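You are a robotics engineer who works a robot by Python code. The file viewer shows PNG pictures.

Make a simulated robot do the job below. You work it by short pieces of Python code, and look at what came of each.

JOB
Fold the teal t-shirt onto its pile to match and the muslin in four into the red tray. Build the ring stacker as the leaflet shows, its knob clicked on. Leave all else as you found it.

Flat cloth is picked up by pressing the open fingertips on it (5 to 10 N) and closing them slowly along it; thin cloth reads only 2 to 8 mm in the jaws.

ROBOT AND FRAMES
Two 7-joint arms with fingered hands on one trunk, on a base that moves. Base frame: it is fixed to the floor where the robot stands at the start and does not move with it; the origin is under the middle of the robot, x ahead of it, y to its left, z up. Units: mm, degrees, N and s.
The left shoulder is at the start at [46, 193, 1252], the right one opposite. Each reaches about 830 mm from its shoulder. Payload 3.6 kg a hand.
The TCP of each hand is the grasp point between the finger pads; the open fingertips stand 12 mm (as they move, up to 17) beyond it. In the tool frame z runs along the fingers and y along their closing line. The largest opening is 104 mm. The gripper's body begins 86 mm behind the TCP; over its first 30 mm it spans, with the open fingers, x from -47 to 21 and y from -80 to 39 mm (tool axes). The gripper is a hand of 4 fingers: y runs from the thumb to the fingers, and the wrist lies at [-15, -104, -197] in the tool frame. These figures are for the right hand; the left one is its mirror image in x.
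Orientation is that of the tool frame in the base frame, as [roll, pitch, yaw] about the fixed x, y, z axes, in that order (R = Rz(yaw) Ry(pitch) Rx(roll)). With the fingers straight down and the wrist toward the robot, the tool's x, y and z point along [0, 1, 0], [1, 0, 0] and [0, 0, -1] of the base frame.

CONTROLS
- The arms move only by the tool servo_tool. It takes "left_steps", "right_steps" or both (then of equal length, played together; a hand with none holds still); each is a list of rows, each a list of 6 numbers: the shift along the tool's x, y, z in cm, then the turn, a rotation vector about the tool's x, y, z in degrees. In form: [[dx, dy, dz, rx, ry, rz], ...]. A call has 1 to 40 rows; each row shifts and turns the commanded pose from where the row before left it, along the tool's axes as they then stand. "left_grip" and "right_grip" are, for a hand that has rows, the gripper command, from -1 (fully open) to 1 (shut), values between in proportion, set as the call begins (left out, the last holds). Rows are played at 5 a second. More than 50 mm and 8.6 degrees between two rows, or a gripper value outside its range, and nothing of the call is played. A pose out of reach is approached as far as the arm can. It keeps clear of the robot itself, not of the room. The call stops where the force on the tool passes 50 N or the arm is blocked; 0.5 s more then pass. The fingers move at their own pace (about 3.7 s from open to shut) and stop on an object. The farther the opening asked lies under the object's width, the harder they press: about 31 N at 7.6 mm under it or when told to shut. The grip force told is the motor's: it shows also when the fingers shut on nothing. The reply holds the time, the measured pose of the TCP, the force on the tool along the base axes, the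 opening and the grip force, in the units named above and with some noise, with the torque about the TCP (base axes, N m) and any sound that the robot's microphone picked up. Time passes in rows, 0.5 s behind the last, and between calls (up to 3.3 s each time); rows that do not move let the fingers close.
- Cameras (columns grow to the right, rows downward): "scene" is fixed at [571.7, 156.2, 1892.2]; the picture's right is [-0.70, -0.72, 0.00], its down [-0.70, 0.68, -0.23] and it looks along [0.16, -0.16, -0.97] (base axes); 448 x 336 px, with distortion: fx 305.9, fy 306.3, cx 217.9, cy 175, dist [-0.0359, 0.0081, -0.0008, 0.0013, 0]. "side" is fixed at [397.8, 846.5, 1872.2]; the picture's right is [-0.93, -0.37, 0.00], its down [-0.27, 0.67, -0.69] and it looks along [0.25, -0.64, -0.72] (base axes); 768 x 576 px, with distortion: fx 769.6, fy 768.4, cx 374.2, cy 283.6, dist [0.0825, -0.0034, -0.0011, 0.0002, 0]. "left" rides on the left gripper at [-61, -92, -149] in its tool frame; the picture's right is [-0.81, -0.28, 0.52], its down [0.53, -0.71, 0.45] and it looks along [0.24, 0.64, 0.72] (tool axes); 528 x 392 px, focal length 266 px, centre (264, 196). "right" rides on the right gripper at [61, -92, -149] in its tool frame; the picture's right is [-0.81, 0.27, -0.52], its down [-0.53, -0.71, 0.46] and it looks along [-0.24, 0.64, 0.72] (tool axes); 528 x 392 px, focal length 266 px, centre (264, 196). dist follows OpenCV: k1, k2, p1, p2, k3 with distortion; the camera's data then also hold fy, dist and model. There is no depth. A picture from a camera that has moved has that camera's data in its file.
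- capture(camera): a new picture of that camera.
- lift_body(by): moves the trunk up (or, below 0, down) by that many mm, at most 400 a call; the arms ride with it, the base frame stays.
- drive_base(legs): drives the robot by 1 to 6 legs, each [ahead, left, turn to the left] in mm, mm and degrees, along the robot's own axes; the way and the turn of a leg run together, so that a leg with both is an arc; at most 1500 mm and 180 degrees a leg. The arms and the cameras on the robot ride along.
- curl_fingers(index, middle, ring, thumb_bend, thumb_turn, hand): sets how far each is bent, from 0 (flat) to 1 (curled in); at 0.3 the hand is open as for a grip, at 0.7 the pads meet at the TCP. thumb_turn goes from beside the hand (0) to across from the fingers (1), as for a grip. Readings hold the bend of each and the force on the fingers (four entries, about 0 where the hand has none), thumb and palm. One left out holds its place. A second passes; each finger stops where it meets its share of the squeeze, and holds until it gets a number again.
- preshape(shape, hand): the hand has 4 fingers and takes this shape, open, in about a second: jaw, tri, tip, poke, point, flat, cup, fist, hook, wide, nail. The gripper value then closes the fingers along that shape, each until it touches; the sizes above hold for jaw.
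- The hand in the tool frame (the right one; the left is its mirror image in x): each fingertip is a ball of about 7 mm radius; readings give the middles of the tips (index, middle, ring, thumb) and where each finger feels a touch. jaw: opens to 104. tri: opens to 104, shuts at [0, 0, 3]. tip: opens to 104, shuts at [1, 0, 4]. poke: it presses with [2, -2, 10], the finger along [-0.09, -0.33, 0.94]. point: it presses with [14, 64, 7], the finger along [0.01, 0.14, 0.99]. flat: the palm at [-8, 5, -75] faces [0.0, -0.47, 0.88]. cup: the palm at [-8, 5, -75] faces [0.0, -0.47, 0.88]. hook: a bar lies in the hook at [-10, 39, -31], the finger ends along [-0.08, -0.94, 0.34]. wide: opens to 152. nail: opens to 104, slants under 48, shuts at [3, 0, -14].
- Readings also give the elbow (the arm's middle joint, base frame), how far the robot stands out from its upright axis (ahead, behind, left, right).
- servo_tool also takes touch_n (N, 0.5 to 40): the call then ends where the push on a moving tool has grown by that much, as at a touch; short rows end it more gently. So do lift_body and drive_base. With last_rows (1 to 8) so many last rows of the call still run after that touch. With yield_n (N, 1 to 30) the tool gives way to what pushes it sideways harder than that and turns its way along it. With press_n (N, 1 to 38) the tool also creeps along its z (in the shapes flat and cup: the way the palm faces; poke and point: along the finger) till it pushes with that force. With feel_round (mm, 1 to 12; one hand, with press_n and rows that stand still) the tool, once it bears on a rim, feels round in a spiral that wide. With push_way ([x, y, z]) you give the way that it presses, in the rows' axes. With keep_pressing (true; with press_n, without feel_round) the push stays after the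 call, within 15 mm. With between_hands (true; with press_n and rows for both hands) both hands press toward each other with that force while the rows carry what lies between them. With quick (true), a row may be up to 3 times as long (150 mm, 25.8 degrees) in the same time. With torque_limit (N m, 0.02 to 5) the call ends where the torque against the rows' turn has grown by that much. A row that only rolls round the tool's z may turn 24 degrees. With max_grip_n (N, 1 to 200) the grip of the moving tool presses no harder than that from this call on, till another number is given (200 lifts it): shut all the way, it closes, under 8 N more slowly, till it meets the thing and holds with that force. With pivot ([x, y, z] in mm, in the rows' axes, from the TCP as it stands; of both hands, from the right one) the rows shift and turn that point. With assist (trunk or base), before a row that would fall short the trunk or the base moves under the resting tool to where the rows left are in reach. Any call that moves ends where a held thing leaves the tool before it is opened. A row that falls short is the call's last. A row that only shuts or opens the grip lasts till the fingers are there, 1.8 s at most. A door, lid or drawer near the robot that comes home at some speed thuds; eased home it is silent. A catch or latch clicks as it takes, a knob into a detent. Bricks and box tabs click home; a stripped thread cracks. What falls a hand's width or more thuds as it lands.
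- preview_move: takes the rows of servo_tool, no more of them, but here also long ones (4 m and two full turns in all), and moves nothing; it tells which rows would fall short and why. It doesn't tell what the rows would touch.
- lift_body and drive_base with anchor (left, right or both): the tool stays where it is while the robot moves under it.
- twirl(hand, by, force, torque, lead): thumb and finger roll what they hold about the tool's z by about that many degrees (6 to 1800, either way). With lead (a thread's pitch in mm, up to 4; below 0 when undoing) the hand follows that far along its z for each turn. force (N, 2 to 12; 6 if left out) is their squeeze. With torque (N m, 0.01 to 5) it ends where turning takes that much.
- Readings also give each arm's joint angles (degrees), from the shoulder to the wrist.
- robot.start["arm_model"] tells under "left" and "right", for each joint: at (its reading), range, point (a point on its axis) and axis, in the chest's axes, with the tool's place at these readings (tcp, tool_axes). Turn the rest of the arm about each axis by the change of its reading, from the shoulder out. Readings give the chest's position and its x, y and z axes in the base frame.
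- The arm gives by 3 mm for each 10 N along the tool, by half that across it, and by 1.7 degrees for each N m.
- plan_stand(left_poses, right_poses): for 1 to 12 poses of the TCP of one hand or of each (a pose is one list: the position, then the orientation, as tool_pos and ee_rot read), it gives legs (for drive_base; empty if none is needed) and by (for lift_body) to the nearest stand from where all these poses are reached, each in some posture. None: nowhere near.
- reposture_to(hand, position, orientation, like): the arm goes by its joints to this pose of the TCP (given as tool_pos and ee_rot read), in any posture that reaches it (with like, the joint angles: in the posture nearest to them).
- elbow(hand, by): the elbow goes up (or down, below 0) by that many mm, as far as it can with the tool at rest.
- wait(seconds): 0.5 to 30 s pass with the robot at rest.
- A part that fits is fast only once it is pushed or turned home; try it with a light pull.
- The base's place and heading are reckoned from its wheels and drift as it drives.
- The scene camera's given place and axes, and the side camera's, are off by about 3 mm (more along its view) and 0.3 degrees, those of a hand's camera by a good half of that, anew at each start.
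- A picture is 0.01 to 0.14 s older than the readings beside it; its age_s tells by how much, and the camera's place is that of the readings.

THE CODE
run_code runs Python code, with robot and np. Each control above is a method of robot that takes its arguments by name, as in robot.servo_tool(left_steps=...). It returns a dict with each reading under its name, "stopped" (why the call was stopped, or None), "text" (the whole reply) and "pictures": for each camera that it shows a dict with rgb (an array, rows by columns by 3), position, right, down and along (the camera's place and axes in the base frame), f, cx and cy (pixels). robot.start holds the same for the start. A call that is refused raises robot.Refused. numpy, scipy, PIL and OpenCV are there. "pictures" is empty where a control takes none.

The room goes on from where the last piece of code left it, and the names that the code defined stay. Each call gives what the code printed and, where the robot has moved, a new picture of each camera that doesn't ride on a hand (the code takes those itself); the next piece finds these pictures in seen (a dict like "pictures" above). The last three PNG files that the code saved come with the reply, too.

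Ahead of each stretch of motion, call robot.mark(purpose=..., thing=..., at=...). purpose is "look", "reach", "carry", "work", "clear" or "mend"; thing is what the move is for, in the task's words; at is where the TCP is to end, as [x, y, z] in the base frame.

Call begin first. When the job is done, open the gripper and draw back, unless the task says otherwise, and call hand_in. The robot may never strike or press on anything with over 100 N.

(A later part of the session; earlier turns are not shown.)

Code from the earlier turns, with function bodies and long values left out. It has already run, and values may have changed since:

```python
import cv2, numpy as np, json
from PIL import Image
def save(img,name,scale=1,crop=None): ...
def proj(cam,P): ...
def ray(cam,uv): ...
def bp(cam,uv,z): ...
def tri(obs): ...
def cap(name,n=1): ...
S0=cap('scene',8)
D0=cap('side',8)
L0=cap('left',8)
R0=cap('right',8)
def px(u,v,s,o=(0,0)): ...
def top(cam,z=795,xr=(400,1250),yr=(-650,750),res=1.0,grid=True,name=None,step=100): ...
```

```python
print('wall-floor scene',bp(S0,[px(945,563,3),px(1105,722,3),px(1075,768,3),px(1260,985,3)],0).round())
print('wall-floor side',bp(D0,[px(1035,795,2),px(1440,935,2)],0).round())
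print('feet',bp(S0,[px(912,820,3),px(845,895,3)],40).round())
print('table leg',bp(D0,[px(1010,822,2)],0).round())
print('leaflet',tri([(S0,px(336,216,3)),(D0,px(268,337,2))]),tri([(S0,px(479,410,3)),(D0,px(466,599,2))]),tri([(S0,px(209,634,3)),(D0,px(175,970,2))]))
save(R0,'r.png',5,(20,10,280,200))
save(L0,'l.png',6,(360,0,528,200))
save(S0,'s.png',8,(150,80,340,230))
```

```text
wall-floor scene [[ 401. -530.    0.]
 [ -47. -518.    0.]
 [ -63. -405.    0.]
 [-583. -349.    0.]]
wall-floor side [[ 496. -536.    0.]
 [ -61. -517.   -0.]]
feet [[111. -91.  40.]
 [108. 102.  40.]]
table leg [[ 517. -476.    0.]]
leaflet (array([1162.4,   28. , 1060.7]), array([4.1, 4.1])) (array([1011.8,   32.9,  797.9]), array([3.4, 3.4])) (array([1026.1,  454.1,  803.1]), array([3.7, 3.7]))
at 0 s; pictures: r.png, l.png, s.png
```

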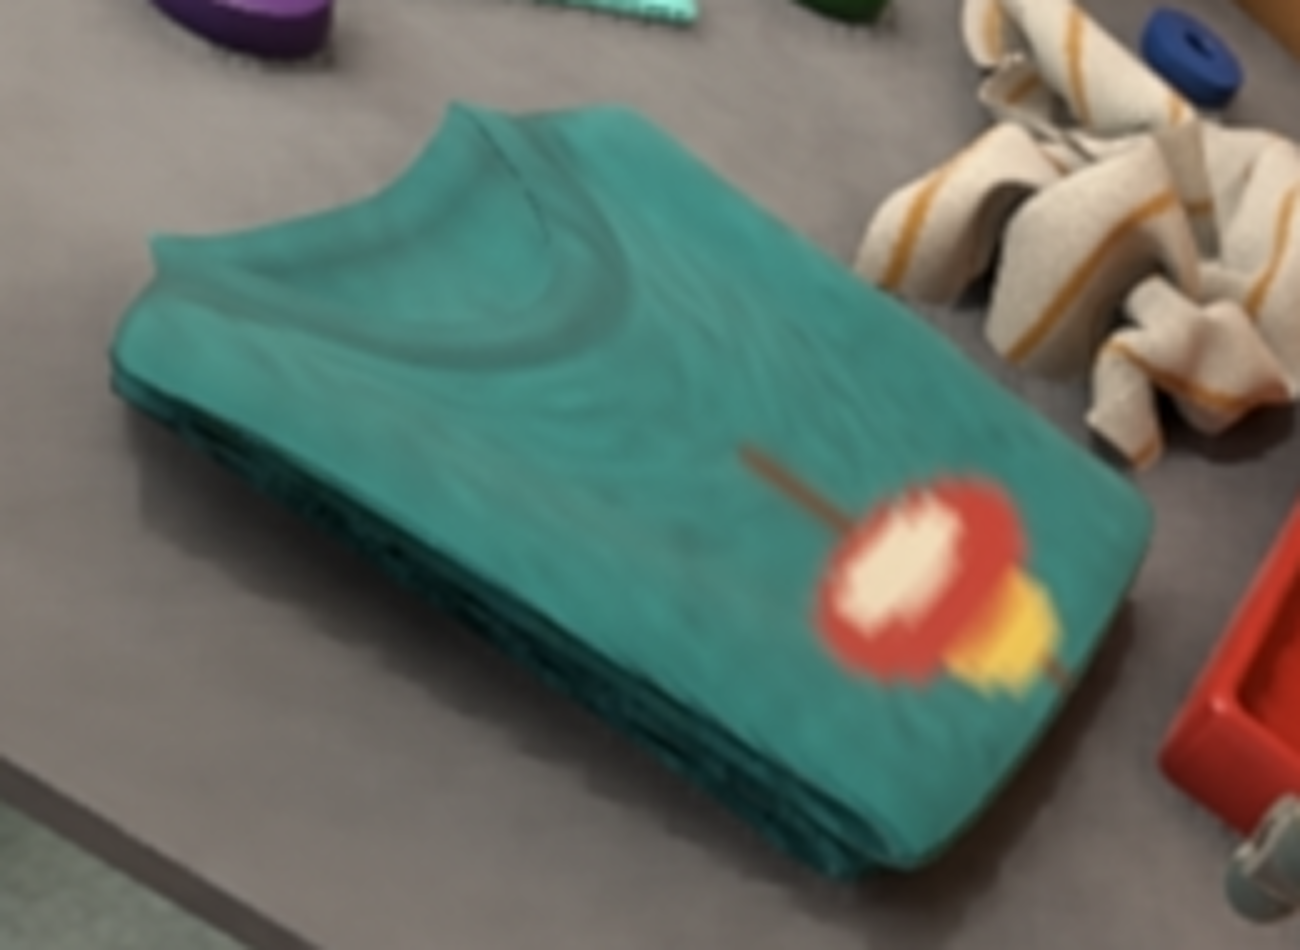

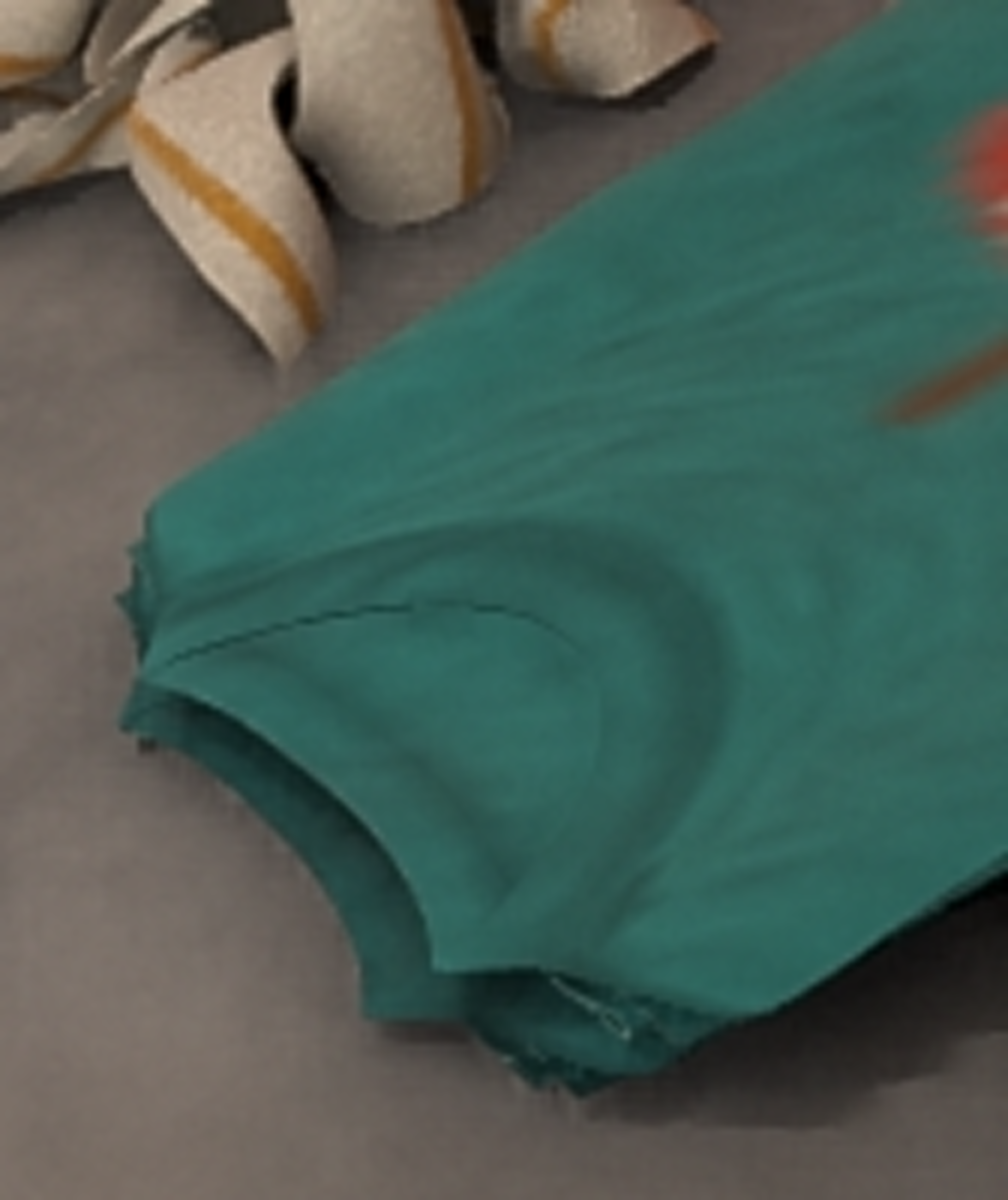

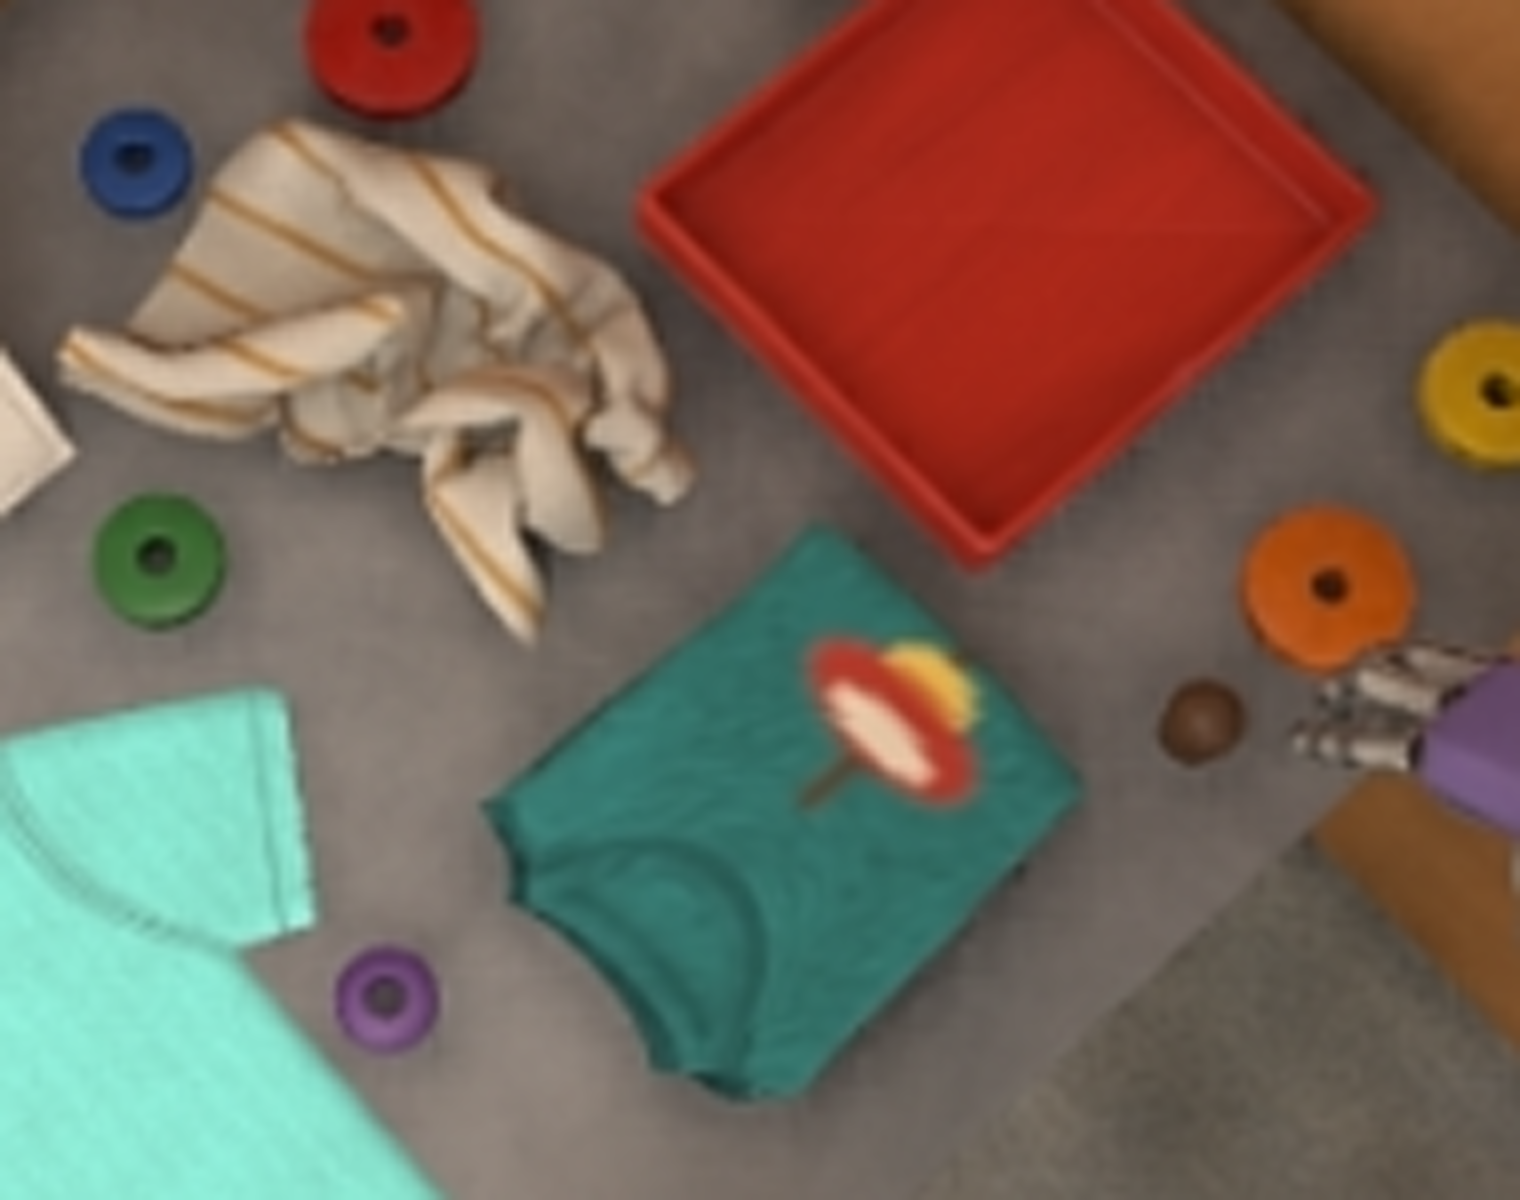

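```python
from scipy.spatial.transform import Rotation as Ro, Slerp
from scipy.optimize import least_squares
AM=robot.start['arm_model']
ST={'r':robot.start}
def RM(rpy): return Ro.from_euler('xyz',rpy,degrees=True).as_matrix()
def RPY(M): return Ro.from_matrix(M).as_euler('xyz',degrees=True)
def rot(ax,deg): 
    ax=np.array(ax,float); return Ro.from_rotvec(ax/np.linalg.norm(ax)*np.radians(deg)).as_matrix()
RD=RM([180,0,90])
def ORI(yaw=0,pitch=0,roll=0):
    # yaw about base z; pitch>0: fingers point forward (away from wrist side); roll about closing line
    return rot([0,0,1],yaw)@rot([0,1,0],-pitch)@rot([1,0,0],roll)@RD
def _rod(a,t):
    K=np.array([[0,-a[2],a[1]],[a[2],0,-a[0]],[-a[1],a[0],0]]);return np.eye(3)+np.sin(t)*K+(1-np.cos(t))*K@K
_AX={h:[np.array(a)/np.linalg.norm(a) for a in AM[h]['axis']] for h in AM}
def fk(h,q,chest):
    m=AM[h];R=np.eye(3);t=np.zeros(3);pts=[]
    for i in range(7):
        p=np.array(m['point'][i]);pts.append(R@p+t)
        Ri=_rod(_AX[h][i],np.radians(q[i]-m['at'][i]))
        t=t+R@(p-Ri@p);R=R@Ri
    cp,cR=chest
    return cR@(R@np.array(m['tcp'])+t)+cp, cR@R@np.array(m['tool_axes']).T, np.array(pts)@cR.T+cp
def chest_of(r): return np.array(r['chest position']),np.array(r['chest axes']).T
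ch=chest_of(robot.start)
for h in ['left','right']:
    p,R,pts=fk(h,robot.start[h+'_joint angles'],ch);print(p.round(1),RPY(R).round(1),pts.round())
def pose(p,R): return list(map(float,p))+list(map(float,RPY(R)))
print(robot.plan_stand(left_poses=[pose([930,170,805],ORI(-30)),pose([930,330,805],ORI(-30))],right_poses=[pose([545,165,805],ORI(30)),pose([545,320,805],ORI(30))]))
print(robot.plan_stand(right_poses=[pose([1077,-405,810],ORI(0))]))
print(robot.plan_stand(left_poses=[pose([1077,-405,810],ORI(-45))]))
r=robot.preview_move(left_steps=[[0,20,16,0,0,0],[0,20,0,0,0,0]]);print(r)
```

```text
[530.4 192.1 967.5] [-1.799e+02  1.000e-01  9.000e+01] [[  46.  125. 1252.]
 [  46.  193. 1252.]
 [  86.  234. 1178.]
 [ 206.  322. 1016.]
 [ 291.  292. 1051.]
 [ 426.  207. 1165.]
 [ 459.  207. 1121.]]
[ 459.4 -229.5  945.6] [-1.80e+02  1.00e-01  8.99e+01] [[  46. -125. 1252.]
 [  46. -193. 1252.]
 [  71. -274. 1213.]
 [ 157. -454. 1119.]
 [ 235. -397. 1118.]
 [ 355. -244. 1143.]
 [ 388. -244. 1099.]]
{'stopped': None, 'text': 'legs: [[300.0, 150.0, 0.0], [0.0, 0.0, -30.0]]\nby: 0.0', 'legs': [[300.0, 150.0, 0.0], [0.0, 0.0, -30.0]], 'by': 0.0, 'pictures': {}}
{'stopped': None, 'text': 'legs: [[450.0, -150.0, 0.0]]\nby: -100.0', 'legs': [[450.0, -150.0, 0.0]], 'by': -100.0, 'pictures': {}}
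{'stopped': None, 'text': 'legs: [[375.0, -225.0, 0.0], [0.0, 0.0, -60.0]]\nby: -100.0', 'legs': [[375.0, -225.0, 0.0], [0.0, 0.0, -60.0]], 'by': -100.0, 'pictures': {}}
{'stopped': None, 'text': 'left hand would fall short: row 1, 2 (row 1: the arm is stretched; short by 30.0 mm and 0.0 degrees; no clear posture reaches the last pose from here; it does with the base 200.0 mm ahead and 0.0 to the left and the trunk moved by -150.0; with assist the robot looks for a place from which the rows are in reach)\nleft fingertips at the last pose, as now bent (base frame): [[988.0, 186.0, 804.0], [989.0, 203.0, 803.0], [990.0, 220.0, 807.0], [871.0, 192.0, 805.0]]', 'left hand would fall short': 'row 1, 2 (row 1: the arm is stretched; short by 30.0 mm and 0.0 degrees; no clear posture reaches the last pose from here; it does with the base 200.0 mm ahead and 0.0 to the left and the trunk moved by -150.0; with assist the robot looks for a place from which the rows are in reach)', 'left fingertips at the last pose, as now bent (base frame)': [[988.0, 186.0, 804.0], [989.0, 203.0, 803.0], [990.0, 220.0, 807.0], [871.0, 192.0, 805.0]], 'pictures': {}}
at 0 s; pictures: scene, side
```

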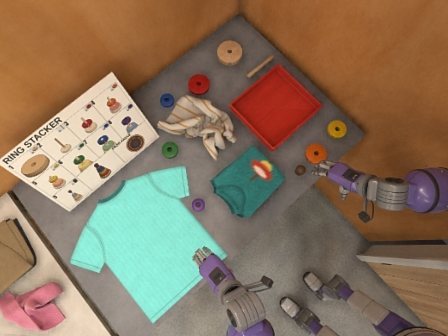

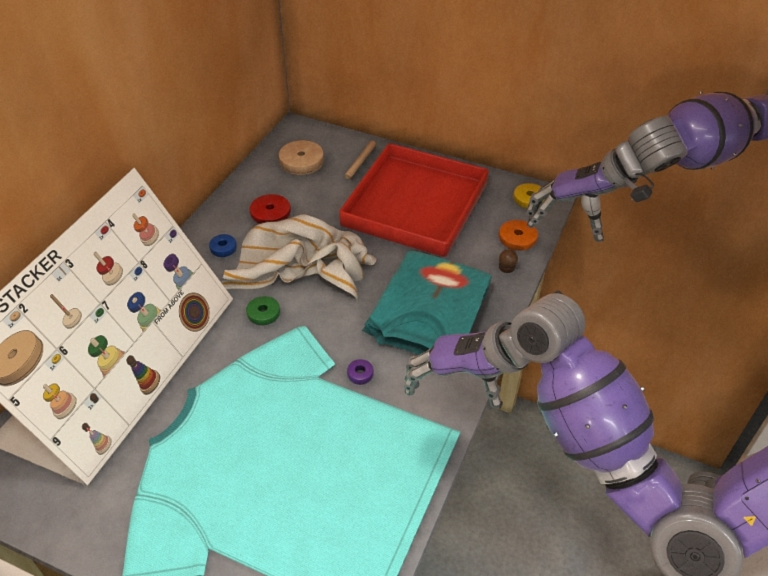

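```python
def adj(cam,d):
    c=dict(cam);M=Ro.from_rotvec(np.radians(d[3:6])).as_matrix()
    c['position']=cam['position']+d[:3]
    for k in ('right','down','along'): c[k]=M@cam[k]
    return c
s3=lambda u,v:px(u,v,3); d2=lambda u,v:px(u,v,2); s8=lambda u,v:px(u,v,8,(150,80)); d4=lambda u,v:px(u,v,4,(200,130))
l6=lambda u,v:px(u,v,6,(360,0)); r5=lambda u,v:px(u,v,5,(20,10))
OB={
'hemR':dict(S=s3(681,769),D=d2(919,864),L=d2(758,568),z=1),
'hemL':dict(S=s3(459,969),L=d2(318,754),z=1),
'slR1':dict(S=s8(286,692),D=d4(421,784),L=d2(666,164),z=1),
'slR2':dict(S=s8(317,922),D=d4(541,937),L=d2(648,262),R=r5(698,24),z=1),
'pitR':dict(S=s8(240,952),D=d4(474,988),L=d2(606,273),z=1),
'pitL':dict(S=s3(315,791),D=d2(417,1099),z=1),
'colR':dict(S=s3(368,540),D=d2(376,778),z=1),
'colL':dict(S=s3(294,602),D=d2(300,879),z=1),
'purple':dict(S=s8(386,997),D=d4(641,957),L=d2(668,287)),
'green':dict(S=s8(157,556),D=d4(251,711),L=d2(625,116)),
'base':dict(S=s3(689,154),D=d4(404,93),R=d2(711,202)),
'red':dict(S=s8(390,31),D=d4(280,306),R=d2(597,119)),
'blue':dict(S=s8(134,157),D=d4(90,452),R=r5(1196,48)),
'yellow':dict(S=s8(1498,391),D=d4(1322,254),R=d2(726,590)),
'orange':dict(S=s8(1329,586),D=d4(1274,409)),
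'stem':dict(S=s8(800,805),D=d4(937,670),R=r5(742,447),L=l6(885,418)),
'pcol1':dict(S=s8(522,895),D=d4(737,826),R=r5(455,101),L=l6(145,680)),
'pcol2':dict(S=s8(668,1066),R=r5(151,237),L=l6(436,970)),
'mtip':dict(S=s8(530,645),D=d4(628,678),L=l6(285,368)),
'lfBR':dict(S=s3(479,410),D=d2(466,599),L=d2(610,95)),
'lfBL':dict(S=s3(209,634),D=d2(175,970)),
'lfTR':dict(S=s3(336,216),D=d2(268,337)),
'tabFR':dict(S=s3(1099,402),R=d2(776,761)),
}
CAM0=dict(S=S0,D=D0,L=L0,R=R0)
names=list(OB)
P0=np.array([tri([(CAM0[k],v) for k,v in OB[n].items() if k!='z'])[0] for n in names])
def res(x):
    cs={k:adj(CAM0[k],x[6*i:6*i+6]) for i,k in enumerate('SDLR')}
    P=x[25:].reshape(-1,3);r=[]
    for n,p in zip(names,P):
        for k,v in OB[n].items():
            if k=='z': r.append([(p[2]-x[24])/0.7])
            else: r.append((proj(cs[k],p)[0]-v)/0.45)
    for i,k in enumerate('SDLR'):
        s=1 if k in 'SD' else 0.55
        r.append(x[6*i:6*i+3]/(3*s));r.append(x[6*i+3:6*i+6]/(0.3*s))
    return np.concatenate(r)
sol=least_squares(res,np.r_[np.zeros(24),797,P0.ravel()],loss='soft_l1')
print(sol.x[:24].reshape(4,6).round(2),sol.x[24],np.sqrt(np.mean(sol.fun**2)))
CORR={k:sol.x[6*i:6*i+6] for i,k in enumerate(['scene','side','left','right'])}
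LM=dict(zip(names,sol.x[25:].reshape(-1,3)))
for n in names: print(n,LM[n].round(1))
S0c=adj(S0,CORR['scene']);D0c=adj(D0,CORR['side'])
zs=sol.x[24]
print('slL',bp(S0c,[s3(211,788),s3(298,818),s3(260,675),s3(438,522)],zs).round())
top(S0c,z=LM['stem'][2],xr=(520,800),yr=(-240,80),res=0.3,name='t1.png',step=20);
top(adj(R0,CORR['right']),z=LM['stem'][2],xr=(520,800),yr=(-240,80),res=0.3,name='t2.png',step=20);
```

```text
[[-0.2  -2.4  -3.76 -0.15  0.16 -0.1 ]
 [-1.57  0.79  1.26 -0.19 -0.07  0.04]
 [ 3.43  0.47 -1.53 -0.11  0.13  0.02]
 [-1.27 -0.12  3.35  0.08 -0.1   0.01]] 799.5186016840768 10.63427113790195
hemR [524.2 150.5 799.5]
hemL [542.  482.  799.7]
slR1 [856.3  37.7 799.9]
slR2 [772.   92.7 791.3]
pitR [784.7 133.6 799.6]
pitL [802.2 472.  799.6]
colR [979.9 238.2 799.4]
colL [983.3 347.1 799.7]
purple [720.  101.4 813.3]
green [941.7  36.7 812.8]
base [1072.7 -405.   824.3]
red [1056.9 -219.8  818.8]
blue [1095.9  -87.9  815.3]
yellow [ 561.4 -469.3  813.3]
orange [ 554.1 -337.9  815.5]
stem [649.4 -83.5 836.9]
pcol1 [702.6  31.6 831.2]
pcol2 [601.7  33.7 832.2]
mtip [793.4 -59.9 798.3]
lfBR [1009.2   29.2  801.8]
lfBL [1026.3  448.7  799.3]
lfTR [1160.7   23.8 1061.6]
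tabFR [ 470.5 -541.3  796.5]
slL [[885. 558. 800.]
 [789. 507. 800.]
 [946. 435. 800.]
 [937. 161. 800.]]
at 0 s; pictures: t1.png, t2.png
```

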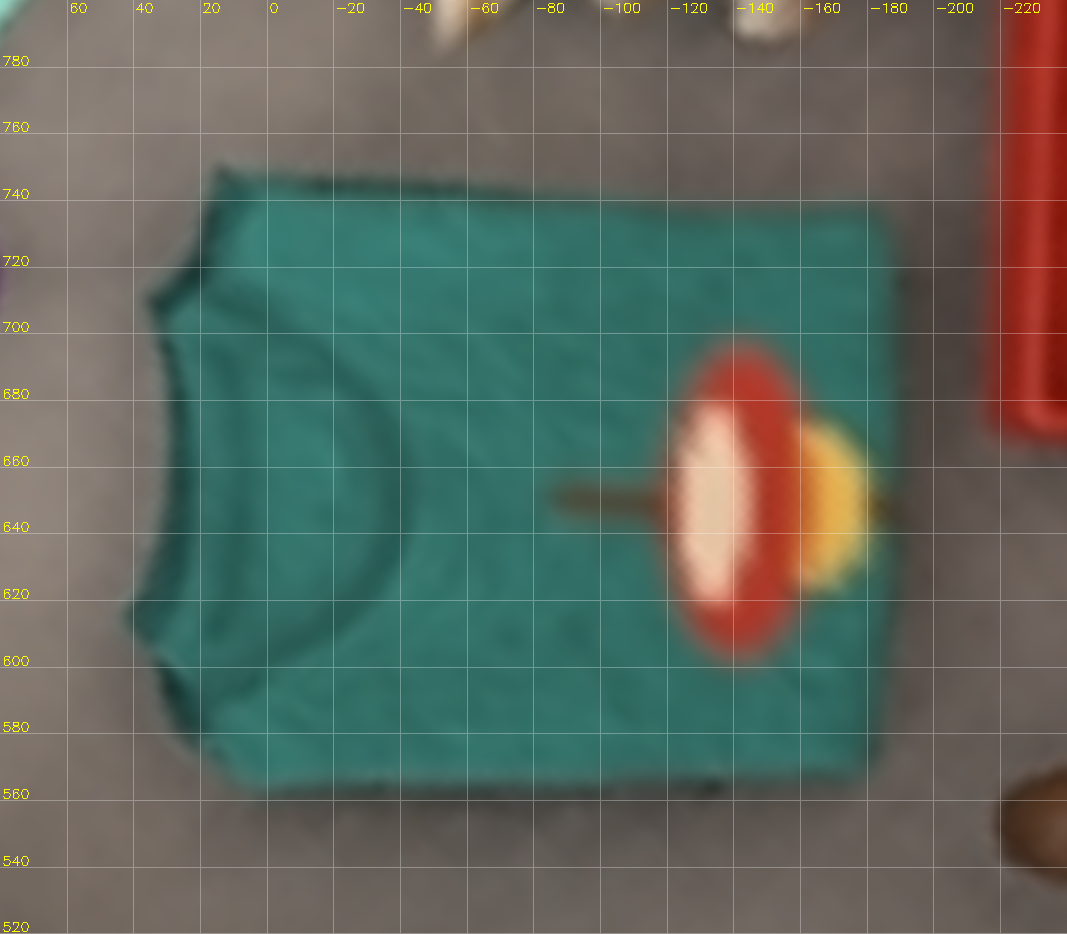

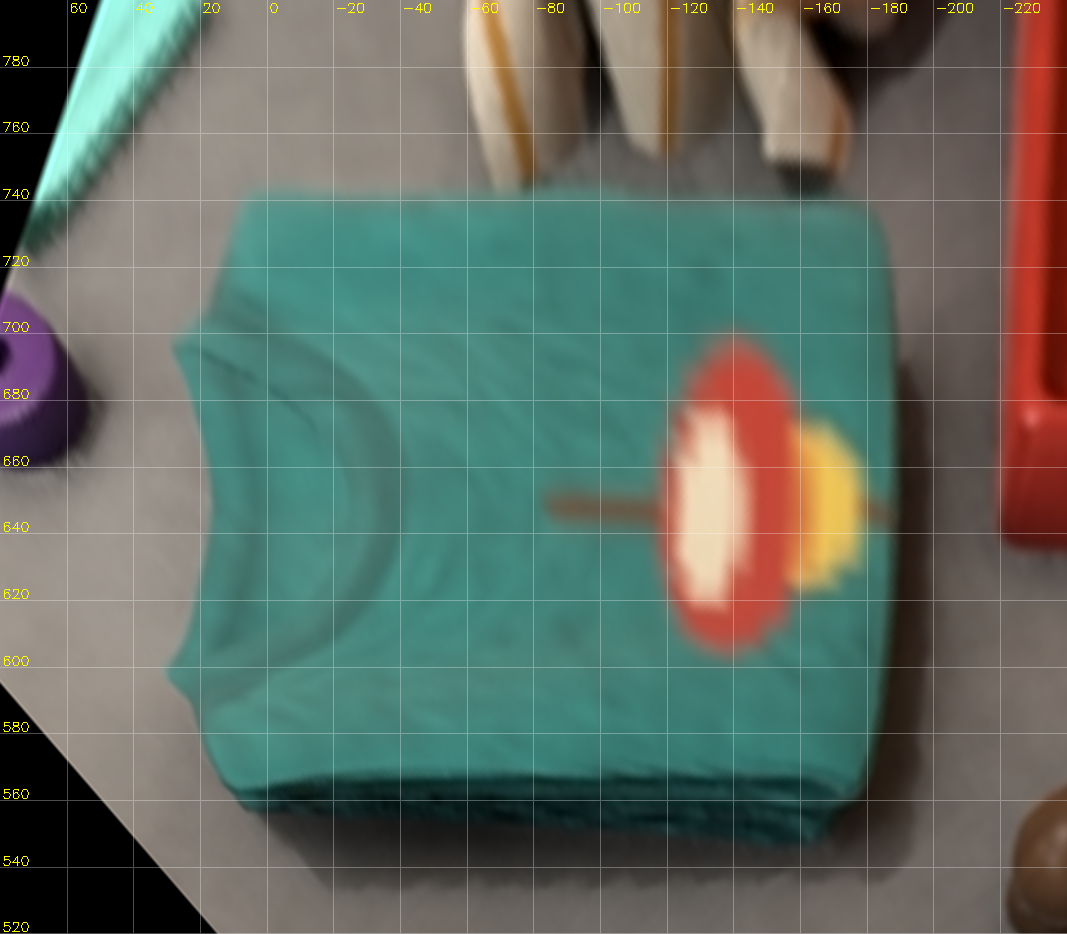

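```python
OB['slR1']['R']=OB['slR2'].pop('R')
sol=least_squares(res,sol.x,loss='soft_l1')
print(sol.x[:24].reshape(4,6).round(2),sol.x[24],np.sqrt(np.mean(sol.fun**2)))
CORR={k:sol.x[6*i:6*i+6] for i,k in enumerate(['scene','side','left','right'])}
LM=dict(zip(names,sol.x[25:].reshape(-1,3)))
S0c=adj(S0,CORR['scene']);D0c=adj(D0,CORR['side'])
for n in names: print(n,LM[n].round(1))
def ik(h,p,R,chest,q0,w=0.02):
    rg=np.array(AM[h]['range']);q0=np.clip(np.array(q0,float),rg[:,0]+1,rg[:,1]-1)
    def f(q):
        pp,RR,_=fk(h,q,chest)
        return np.r_[pp-p,np.degrees(Ro.from_matrix(RR@R.T).as_rotvec())*3,w*(q-q0)]
    s=least_squares(f,q0,bounds=(rg[:,0],rg[:,1]),max_nfev=60)
    return s.x,np.linalg.norm(s.fun[:6])
def vchest(x,y,hd,ch0=None):
    cp,cR=ch0 or (np.array([25.6,0,1258.6]),ch[1]);M=rot([0,0,1],hd)
    return M@cp+[x,y,0],M@cR
QL=[30,30,-20,90,20,-50,25];QR=[30,30,-20,90,20,-50,25]
def chk(h,p,R,c,q0=None):
    q,e=ik(h,np.array(p,float),R,c,q0 if q0 is not None else QL);print(h,p,q.round(),round(e,1),'elbow',fk(h,q,c)[2][3].round());return q
c=vchest(300,310,0)
for yaw in (-90,-60):
  chk('left',[545,170,812],ORI(yaw),c);chk('left',[553,310,820],ORI(yaw,40),c)
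for yaw in (0,45,90):
  chk('right',[850,65,812],ORI(yaw),c);chk('right',[865,365,820],ORI(yaw),c)
top(S0c,z=799,xr=(480,1050),yr=(0,620),res=0.5,name='t1.png',step=50);
```

```text
[[-0.8  -1.98 -3.08 -0.13  0.2  -0.1 ]
 [-1.66  0.2   1.5  -0.17 -0.02  0.04]
 [ 1.73  1.14 -0.48 -0.01  0.09  0.  ]
 [-0.55 -0.53  0.79 -0.09 -0.11 -0.01]] 801.7606708172415 0.7443954818889675
hemR [522.5 151.7 801.7]
hemL [540.5 482.5 801.9]
slR1 [854.4  38.5 801.6]
slR2 [766.3 101.1 801.8]
pitR [782.8 134.7 801.6]
pitL [800.2 472.7 801.8]
colR [977.5 239.5 801.6]
colL [980.9 348.1 802. ]
purple [718.5 102.4 814.6]
green [939.9  37.7 814.1]
base [1072.  -405.5  823. ]
red [1056.6 -220.8  816.9]
blue [1095.9  -89.2  812.9]
yellow [ 560.2 -467.8  814.3]
orange [ 552.9 -336.8  816.4]
stem [649.7 -84.8 834.7]
pcol1 [702.5  29.9 828.9]
pcol2 [603.1  33.1 828.3]
mtip [791.9 -58.8 799.2]
lfBR [1007.2   30.3  803.2]
lfBL [1024.3  449.3  800.7]
lfTR [1159.1   24.5 1061.8]
tabFR [ 470.1 -538.7  798.3]
left [545, 170, 812] [ 39.  12. -67. 109.  35. -69. -19.] 0.0 elbow [459. 542. 963.]
left [553, 310, 820] [  4.  16. -12. 105.  90. -74. -91.] 0.0 elbow [291. 585. 954.]
left [545, 170, 812] [ 26.   9. -64. 114.   6. -72.   8.] 0.0 elbow [393. 527. 943.]
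left [553, 310, 820] [-15.  13. -11. 116.  87. -43. -92.] 0.1 elbow [195. 570. 985.]
right [850, 65, 812] [ 40.  30. -23.  88.  22. -61.  21.] 0.0 elbow [ 467.  -27. 1002.]
right [865, 365, 820] [ 52.  -8. -38.  68.  -9. -69.  41.] 0.0 elbow [ 529.  176. 1006.]
right [850, 65, 812] [ 47.  31. -20.  71.  60. -64. -44.] 0.0 elbow [ 498.  -33. 1024.]
right [865, 365, 820] [ 58.   2. -40.  64.  32. -58. -12.] 0.0 elbow [ 557.  126. 1022.]
right [850, 65, 812] [  70.   19.  -12.   29.   57.  -88. -105.] 0.1 elbow [ 593.   23. 1086.]
right [865, 365, 820] [ 77. -11. -16.  18.  46. -69. -85.] 0.3 elbow [ 616.  187. 1113.]
at 0 s; pictures: t1.png
```

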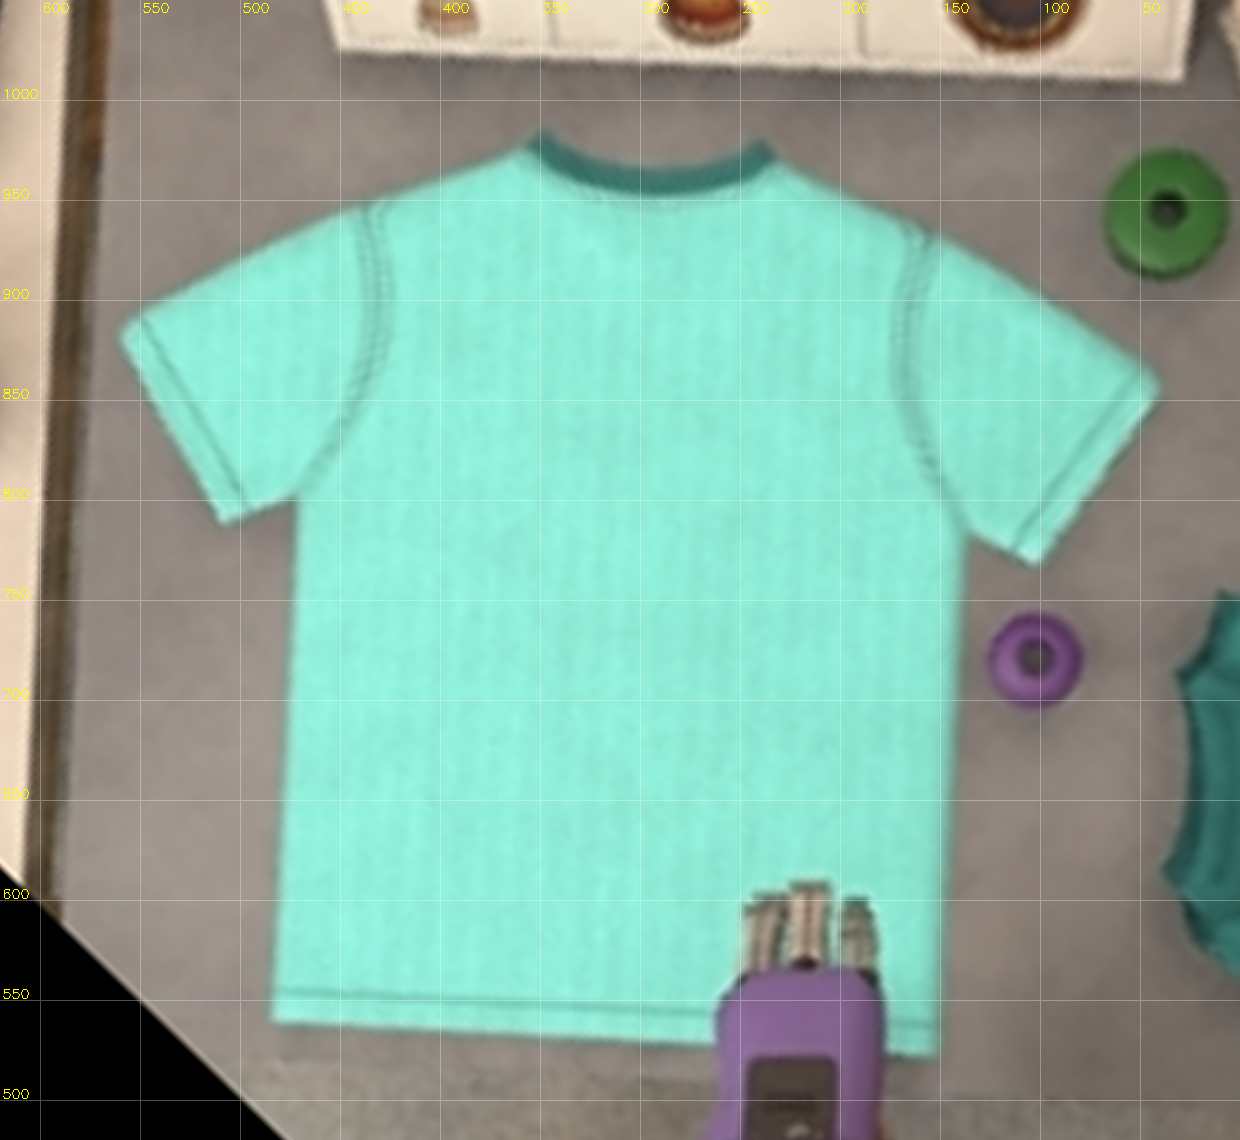

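```python
ims=[top(c,z=0,xr=(-400,900),yr=(-600,1000),res=3,step=200) for c in (S0,D0,L0,R0)]
Image.fromarray(np.vstack([np.hstack(ims[:2]),np.hstack(ims[2:])])).save('t1.png')
top(L0,z=799,xr=(350,1050),yr=(-100,900),res=1,name='t2.png');
SO=np.array([531.5,317.1]);SA=-3.0
def SH(u,v,z=0):
    a=np.radians(SA);return np.array([SO[0]+u*np.cos(a)-v*np.sin(a),SO[1]+u*np.sin(a)+v*np.cos(a),z])
def toSH(p):
    a=np.radians(SA);d=np.array(p[:2])-SO;return np.array([d[0]*np.cos(a)+d[1]*np.sin(a),-d[0]*np.sin(a)+d[1]*np.cos(a)])
for n in ['hemR','hemL','slR1','slR2','pitR','pitL','colR','colL']: print(n,toSH(LM[n]).round())
print(toSH([883,559]).round(),toSH([787,507]).round())
def virt(p,R,x,y,hd,dz=0):
    M=rot([0,0,1],-hd);return M@(np.array(p,float)-[x,y,dz])+[1.1,-0.7,0],M@R
for stand in [(300,320,-3),(330,320,-3),(360,320,-3)]:
    ux=rot([0,0,1],SA)@[1,0,0]
    Lp=[(SH(14,-138,812),ORI(-93)),(SH(14,-45,820),ORI(-93,45))]
    Rp=[([851,77,812],ORI(54)),(SH(330,40,825),rot(ux,-45)@ORI(54)),(SH(425,-65,812),ORI(0))]
    print(stand,robot.plan_stand(left_poses=[pose(*virt(p,R,*stand)) for p,R in Lp],right_poses=[pose(*virt(p,R,*stand)) for p,R in Rp])['text'])
print((rot(ux,-45)@ORI(54))[:,2])
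```

```text
hemR [  -0. -166.]
hemL [  0. 166.]
slR1 [ 337. -261.]
slR2 [ 246. -203.]
pitR [ 260. -169.]
pitL [260. 169.]
colR [449. -54.]
colL [447.  55.]
[338. 260.] [245. 203.]
(300, 320, -3) legs: [[75.0, 75.0, 0.0]]
by: -100.0
(330, 320, -3) legs: [[75.0, 0.0, 0.0]]
by: -100.0
(360, 320, -3) legs: [[75.0, 75.0, 0.0]]
by: 0.0
[-0.03700711 -0.70613772 -0.70710678]
at 0 s; pictures: scene, side, t1.png, t2.png
```

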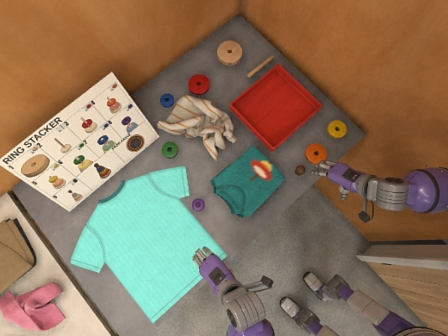

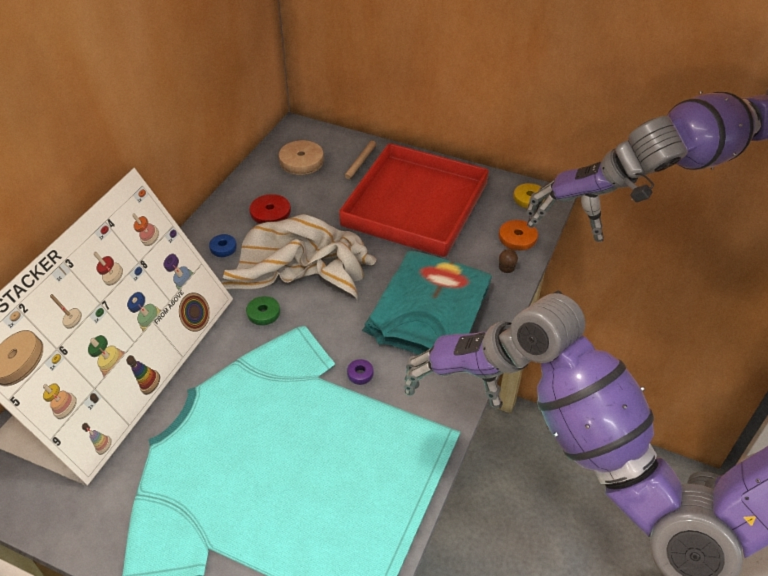

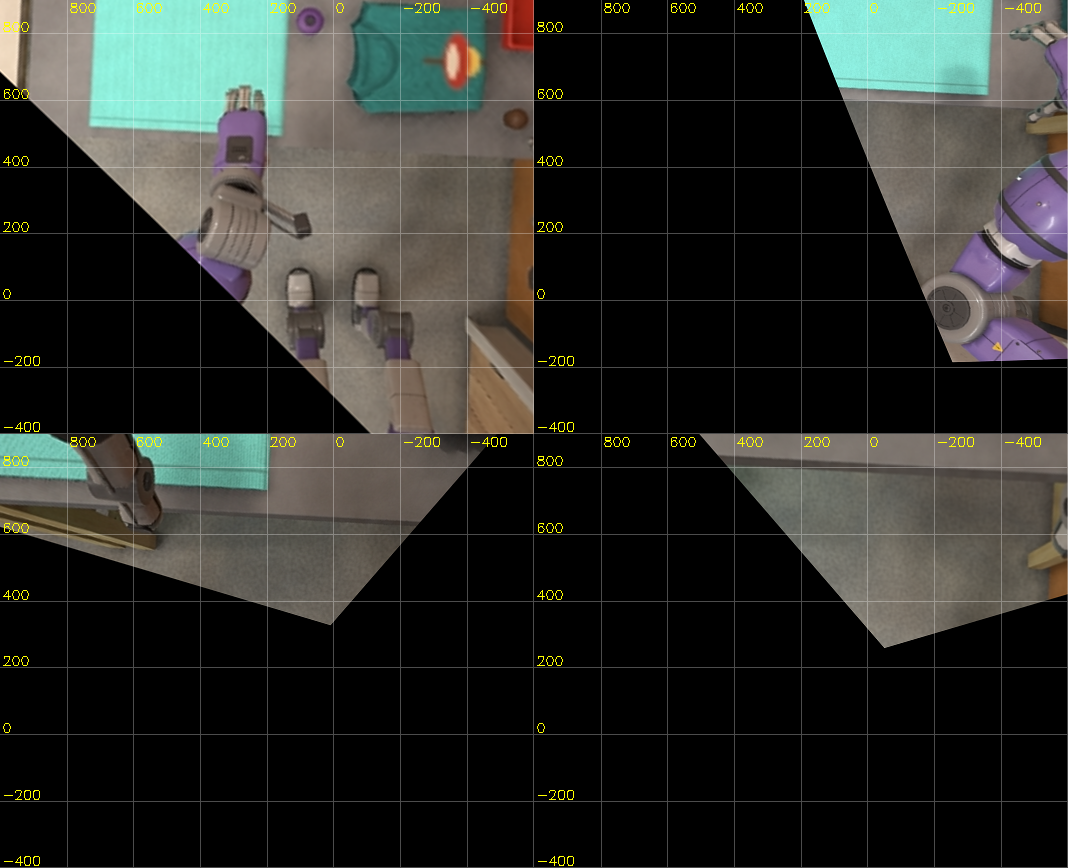

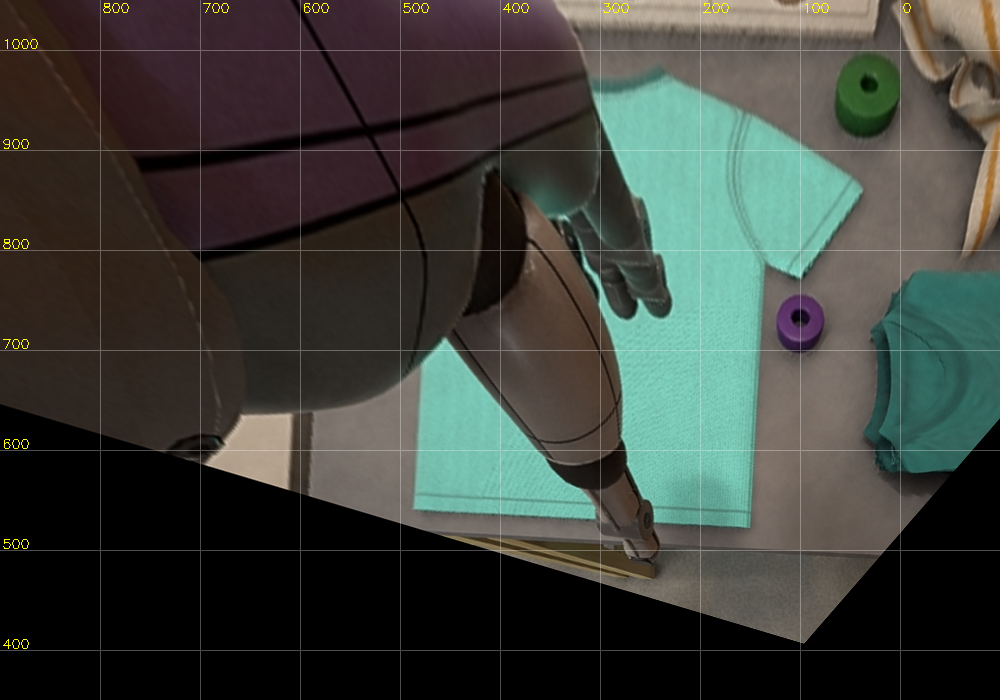

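```python
tests={'Lhem':('left',SH(14,-138,812),ORI(-93)),'Lend':('left',SH(14,-45,820),ORI(-93,45)),
'Rsl':('right',[851,77,812],ORI(54)),'Rend45':('right',SH(322,40,825),rot(ux,-45)@ORI(54)),'Rend25':('right',SH(322,40,825),rot(ux,-25)@ORI(54)),'Rend0':('right',SH(322,40,825),ORI(54)),
'Rsh':('right',SH(420,-65,812),ORI(0)),'Rsh_end':('right',SH(25,-65,830),ORI(0,30))}
for stand in [(320,320,-3,0),(320,320,-3,-100),(360,320,-3,0),(360,320,-3,-100)]:
    print(stand)
    for n,(h,p,R) in tests.items():
        a=robot.plan_stand(**{h+'_poses':[pose(*virt(p,R,*stand[:3]))]}) if stand[3]==0 else robot.plan_stand(**{h+'_poses':[pose(*virt(p,R,*stand))]})
        print('   ',n,a['legs'],a['by'])
```

```text
(320, 320, -3, 0)
    Lhem [] 0.0
    Lend [] 0.0
    Rsl [] -100.0
    Rend45 [[75.0, 0.0, 0.0]] -100.0
    Rend25 [] -200.0
    Rend0 [] -100.0
    Rsh [] -200.0
    Rsh_end [[-75.0, 0.0, 0.0]] 0.0
(320, 320, -3, -100)
    Lhem [] 0.0
    Lend [] 0.0
    Rsl [] -100.0
    Rend45 [[75.0, 75.0, 0.0]] 0.0
    Rend25 [] -100.0
    Rend0 [] 0.0
    Rsh [] -100.0
    Rsh_end [[-75.0, -75.0, 0.0]] 0.0
(360, 320, -3, 0)
    Lhem [] 0.0
    Lend [] 0.0
    Rsl [] -100.0
    Rend45 [] -200.0
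    Rend25 [] -100.0
    Rend0 [] 0.0
    Rsh [] -100.0
    Rsh_end [[-75.0, 0.0, 0.0]] 0.0
(360, 320, -3, -100)
    Lhem [] 0.0
    Lend [] 0.0
    Rsl [] 0.0
    Rend45 [[0.0, 75.0, 0.0]] 0.0
    Rend25 [] 0.0
    Rend0 [] 0.0
    Rsh [] 0.0
    Rsh_end [[-150.0, 0.0, 0.0]] 0.0
at 0 s; pictures: scene, side
```

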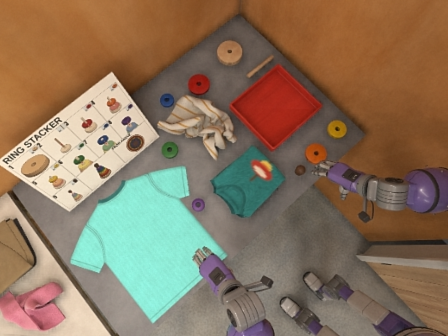

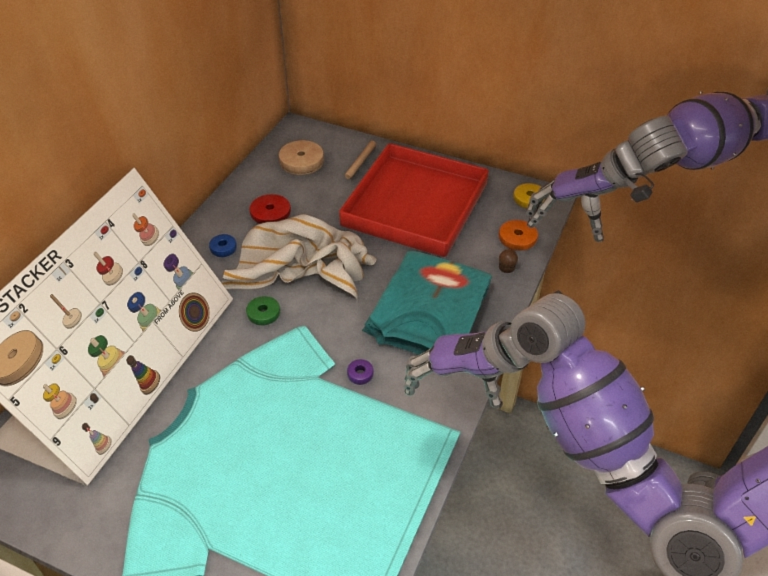

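```python
from scipy.interpolate import PchipInterpolator
def upd(r,show=True):
    if 'left_tool_pos' in r or 'right_tool_pos' in r:
        d=dict(ST['r']);d.update(r);ST['r']=d
    if show: brief(r)
    return r
def brief(r):
    print('t',r.get('time'),'stopped:',r.get('stopped'))
    for h in ('left','right'):
        if h+'_tool_pos' in r:
            print(' ',h[0],r[h+'_tool_pos'],r[h+'_ee_rot'],'F',r.get(h+'_wrist_force'),'w',r.get(h+'_gripper_width'),'gf',r.get(h+'_finger_force'),'q',np.round(r.get(h+'_joint angles',[])).astype(int).tolist(),'elb',r.get(h+'_elbow'))
    known=set(robot.start.keys())
    for k,v in r.items():
        if k not in known: print('  *',k,':',v)
def cur(h):
    r=ST['r'];return np.array(r[h+'_tool_pos'],float),RM(r[h+'_ee_rot'])
def ang(A,B): return np.degrees(np.linalg.norm(Ro.from_matrix(A.T@B).as_rotvec()))
def curve(wps,ts=None):
    P=np.array([w[0] for w in wps],float);Rs=[w[1] for w in wps]
    if ts is None:
        c=[max(np.linalg.norm(P[i+1]-P[i]),5.3*ang(Rs[i],Rs[i+1]),1e-3) for i in range(len(P)-1)]
        ts=np.r_[0,np.cumsum(c)]
    ts=np.array(ts,float);ts=ts/ts[-1]
    f=PchipInterpolator(ts,P);sl=Slerp(ts,Ro.from_matrix(np.array(Rs)))
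    return lambda s:(f(s),sl(np.clip(s,0,1)).as_matrix())
def ease(t,a=0.25):
    v=1/(1-a)
    return np.where(t<a,v*t*t/(2*a),np.where(t>1-a,1-v*(1-t)**2/(2*a),v*(t-a/2)))
def to_rows(poses):
    rows=[]
    for (p0,R0_),(p1,R1) in zip(poses[:-1],poses[1:]):
        rows.append([float(v) for v in np.r_[R0_.T@(p1-p0)/10,np.degrees(Ro.from_matrix(R0_.T@R1).as_rotvec())]])
    return rows
def plan(left=None,right=None,v=40,w=7.8,n=None,ts=None,start=None,nmin=2):
    cs={}
    for h,wp in (('left',left),('right',right)):
        if wp is not None:
            s0=(start or {}).get(h) or cur(h)
            cs[h]=curve([s0]+[(np.array(p,float),R) for p,R in wp],ts)
    N=n or nmin
    while True:
        ss=ease(np.linspace(0,1,N+1));out={h:to_rows([c(s) for s in ss]) for h,c in cs.items()}
        ok=all(np.linalg.norm(r[:3])*10<=v and np.linalg.norm(r[3:])<=w for rows in out.values() for r in rows)
        if ok or n: break
        N+=1
    return {h+'_steps':rows for h,rows in out.items()}
def prev(pl,show=True):
    N=len(next(iter(pl.values())))
    if N>40:
        print('rows',N,'>40');pl={k:v[:40] for k,v in pl.items()}
    r=robot.preview_move(**pl)
    t='\n'.join(l for l in r['text'].split('\n') if 'fingertips at' not in l)
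    if show: print('rows',N,t)
    return 'fall short' not in t
def G(width): return float(np.clip(1-2*width/104,-1,1))
def run(pl,show=True,**kw):
    N=len(next(iter(pl.values())))
    for i in range(0,N,40):
        r=robot.servo_tool(**{k:v[i:i+40] for k,v in pl.items()},**kw);upd(r,False)
        if r['stopped']: break
    if show: brief(r)
    return r
def go(left=None,right=None,v=40,w=7.8,n=None,ts=None,check=True,**kw):
    pl=plan(left,right,v,w,n,ts)
    if check and not prev(pl,False):
        prev(pl);raise RuntimeError('would fall short')
    return run(pl,**kw)
Z6=[0,0,0,0,0,0]
def shot(name,n=3): return adj(cap(name,n),CORR[name]) if name in('scene','side') else cap(name,n)
robot.mark(purpose='reach',thing='teal t-shirt',at=[860,485,870])
r=upd(robot.drive_base(legs=[[310,328,-3]]))
print(r['robot x, y, heading'],r['stands out'],r['chest position'])
if not r['stopped']:
    r=upd(robot.lift_body(by=-80))
    print(r['robot x, y, heading'],r['stands out'],r['chest position'],r['chest axes'],r['trunk travel left (down, up)'])
```

```text
t 3.5 stopped: None
  l [859.8, 479.0, 967.7] [-180.0, 0.1, 87.2] F [0.0, 0.5, -0.2] w 103.7 gf 0.0 q [48, 26, -19, 110, 22, -93, 26] elb [542.0, 625.0, 1016.0]
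  r [767.6, 61.4, 945.4] [-179.9, 0.0, 87.0] F [0.2, -0.2, -0.1] w 103.7 gf 0.1 q [52, 60, -45, 124, -144, 75, -126] elb [455.0, -147.0, 1119.0]
[319.3, 310.7, -2.9] [610.0, 260.0, 390.0, 530.0] [347.0, 312.1, 1258.6]
t 5.0 stopped: None
  l [860.2, 479.6, 888.8] [-180.0, 0.1, 87.2] F [0.1, 0.0, 0.2] w 103.7 gf 0.1 q [53, 24, -15, 117, 20, -98, 23] elb [554.0, 615.0, 914.0]
  r [768.2, 62.2, 866.2] [-180.0, 0.1, 86.9] F [0.2, -0.2, -0.2] w 103.7 gf 0.2 q [60, 64, -45, 130, -144, 76, -122] elb [467.0, -159.0, 1043.0]
[319.6, 310.9, -2.9] [610.0, 260.0, 380.0, 540.0] [374.5, 311.4, 1173.0] [[0.8777, -0.044, -0.4773], [0.0501, 0.9987, 0.0], [0.4767, -0.0239, 0.8788]] [-397.0, 139.0]
at 5 s; pictures: scene, side
```

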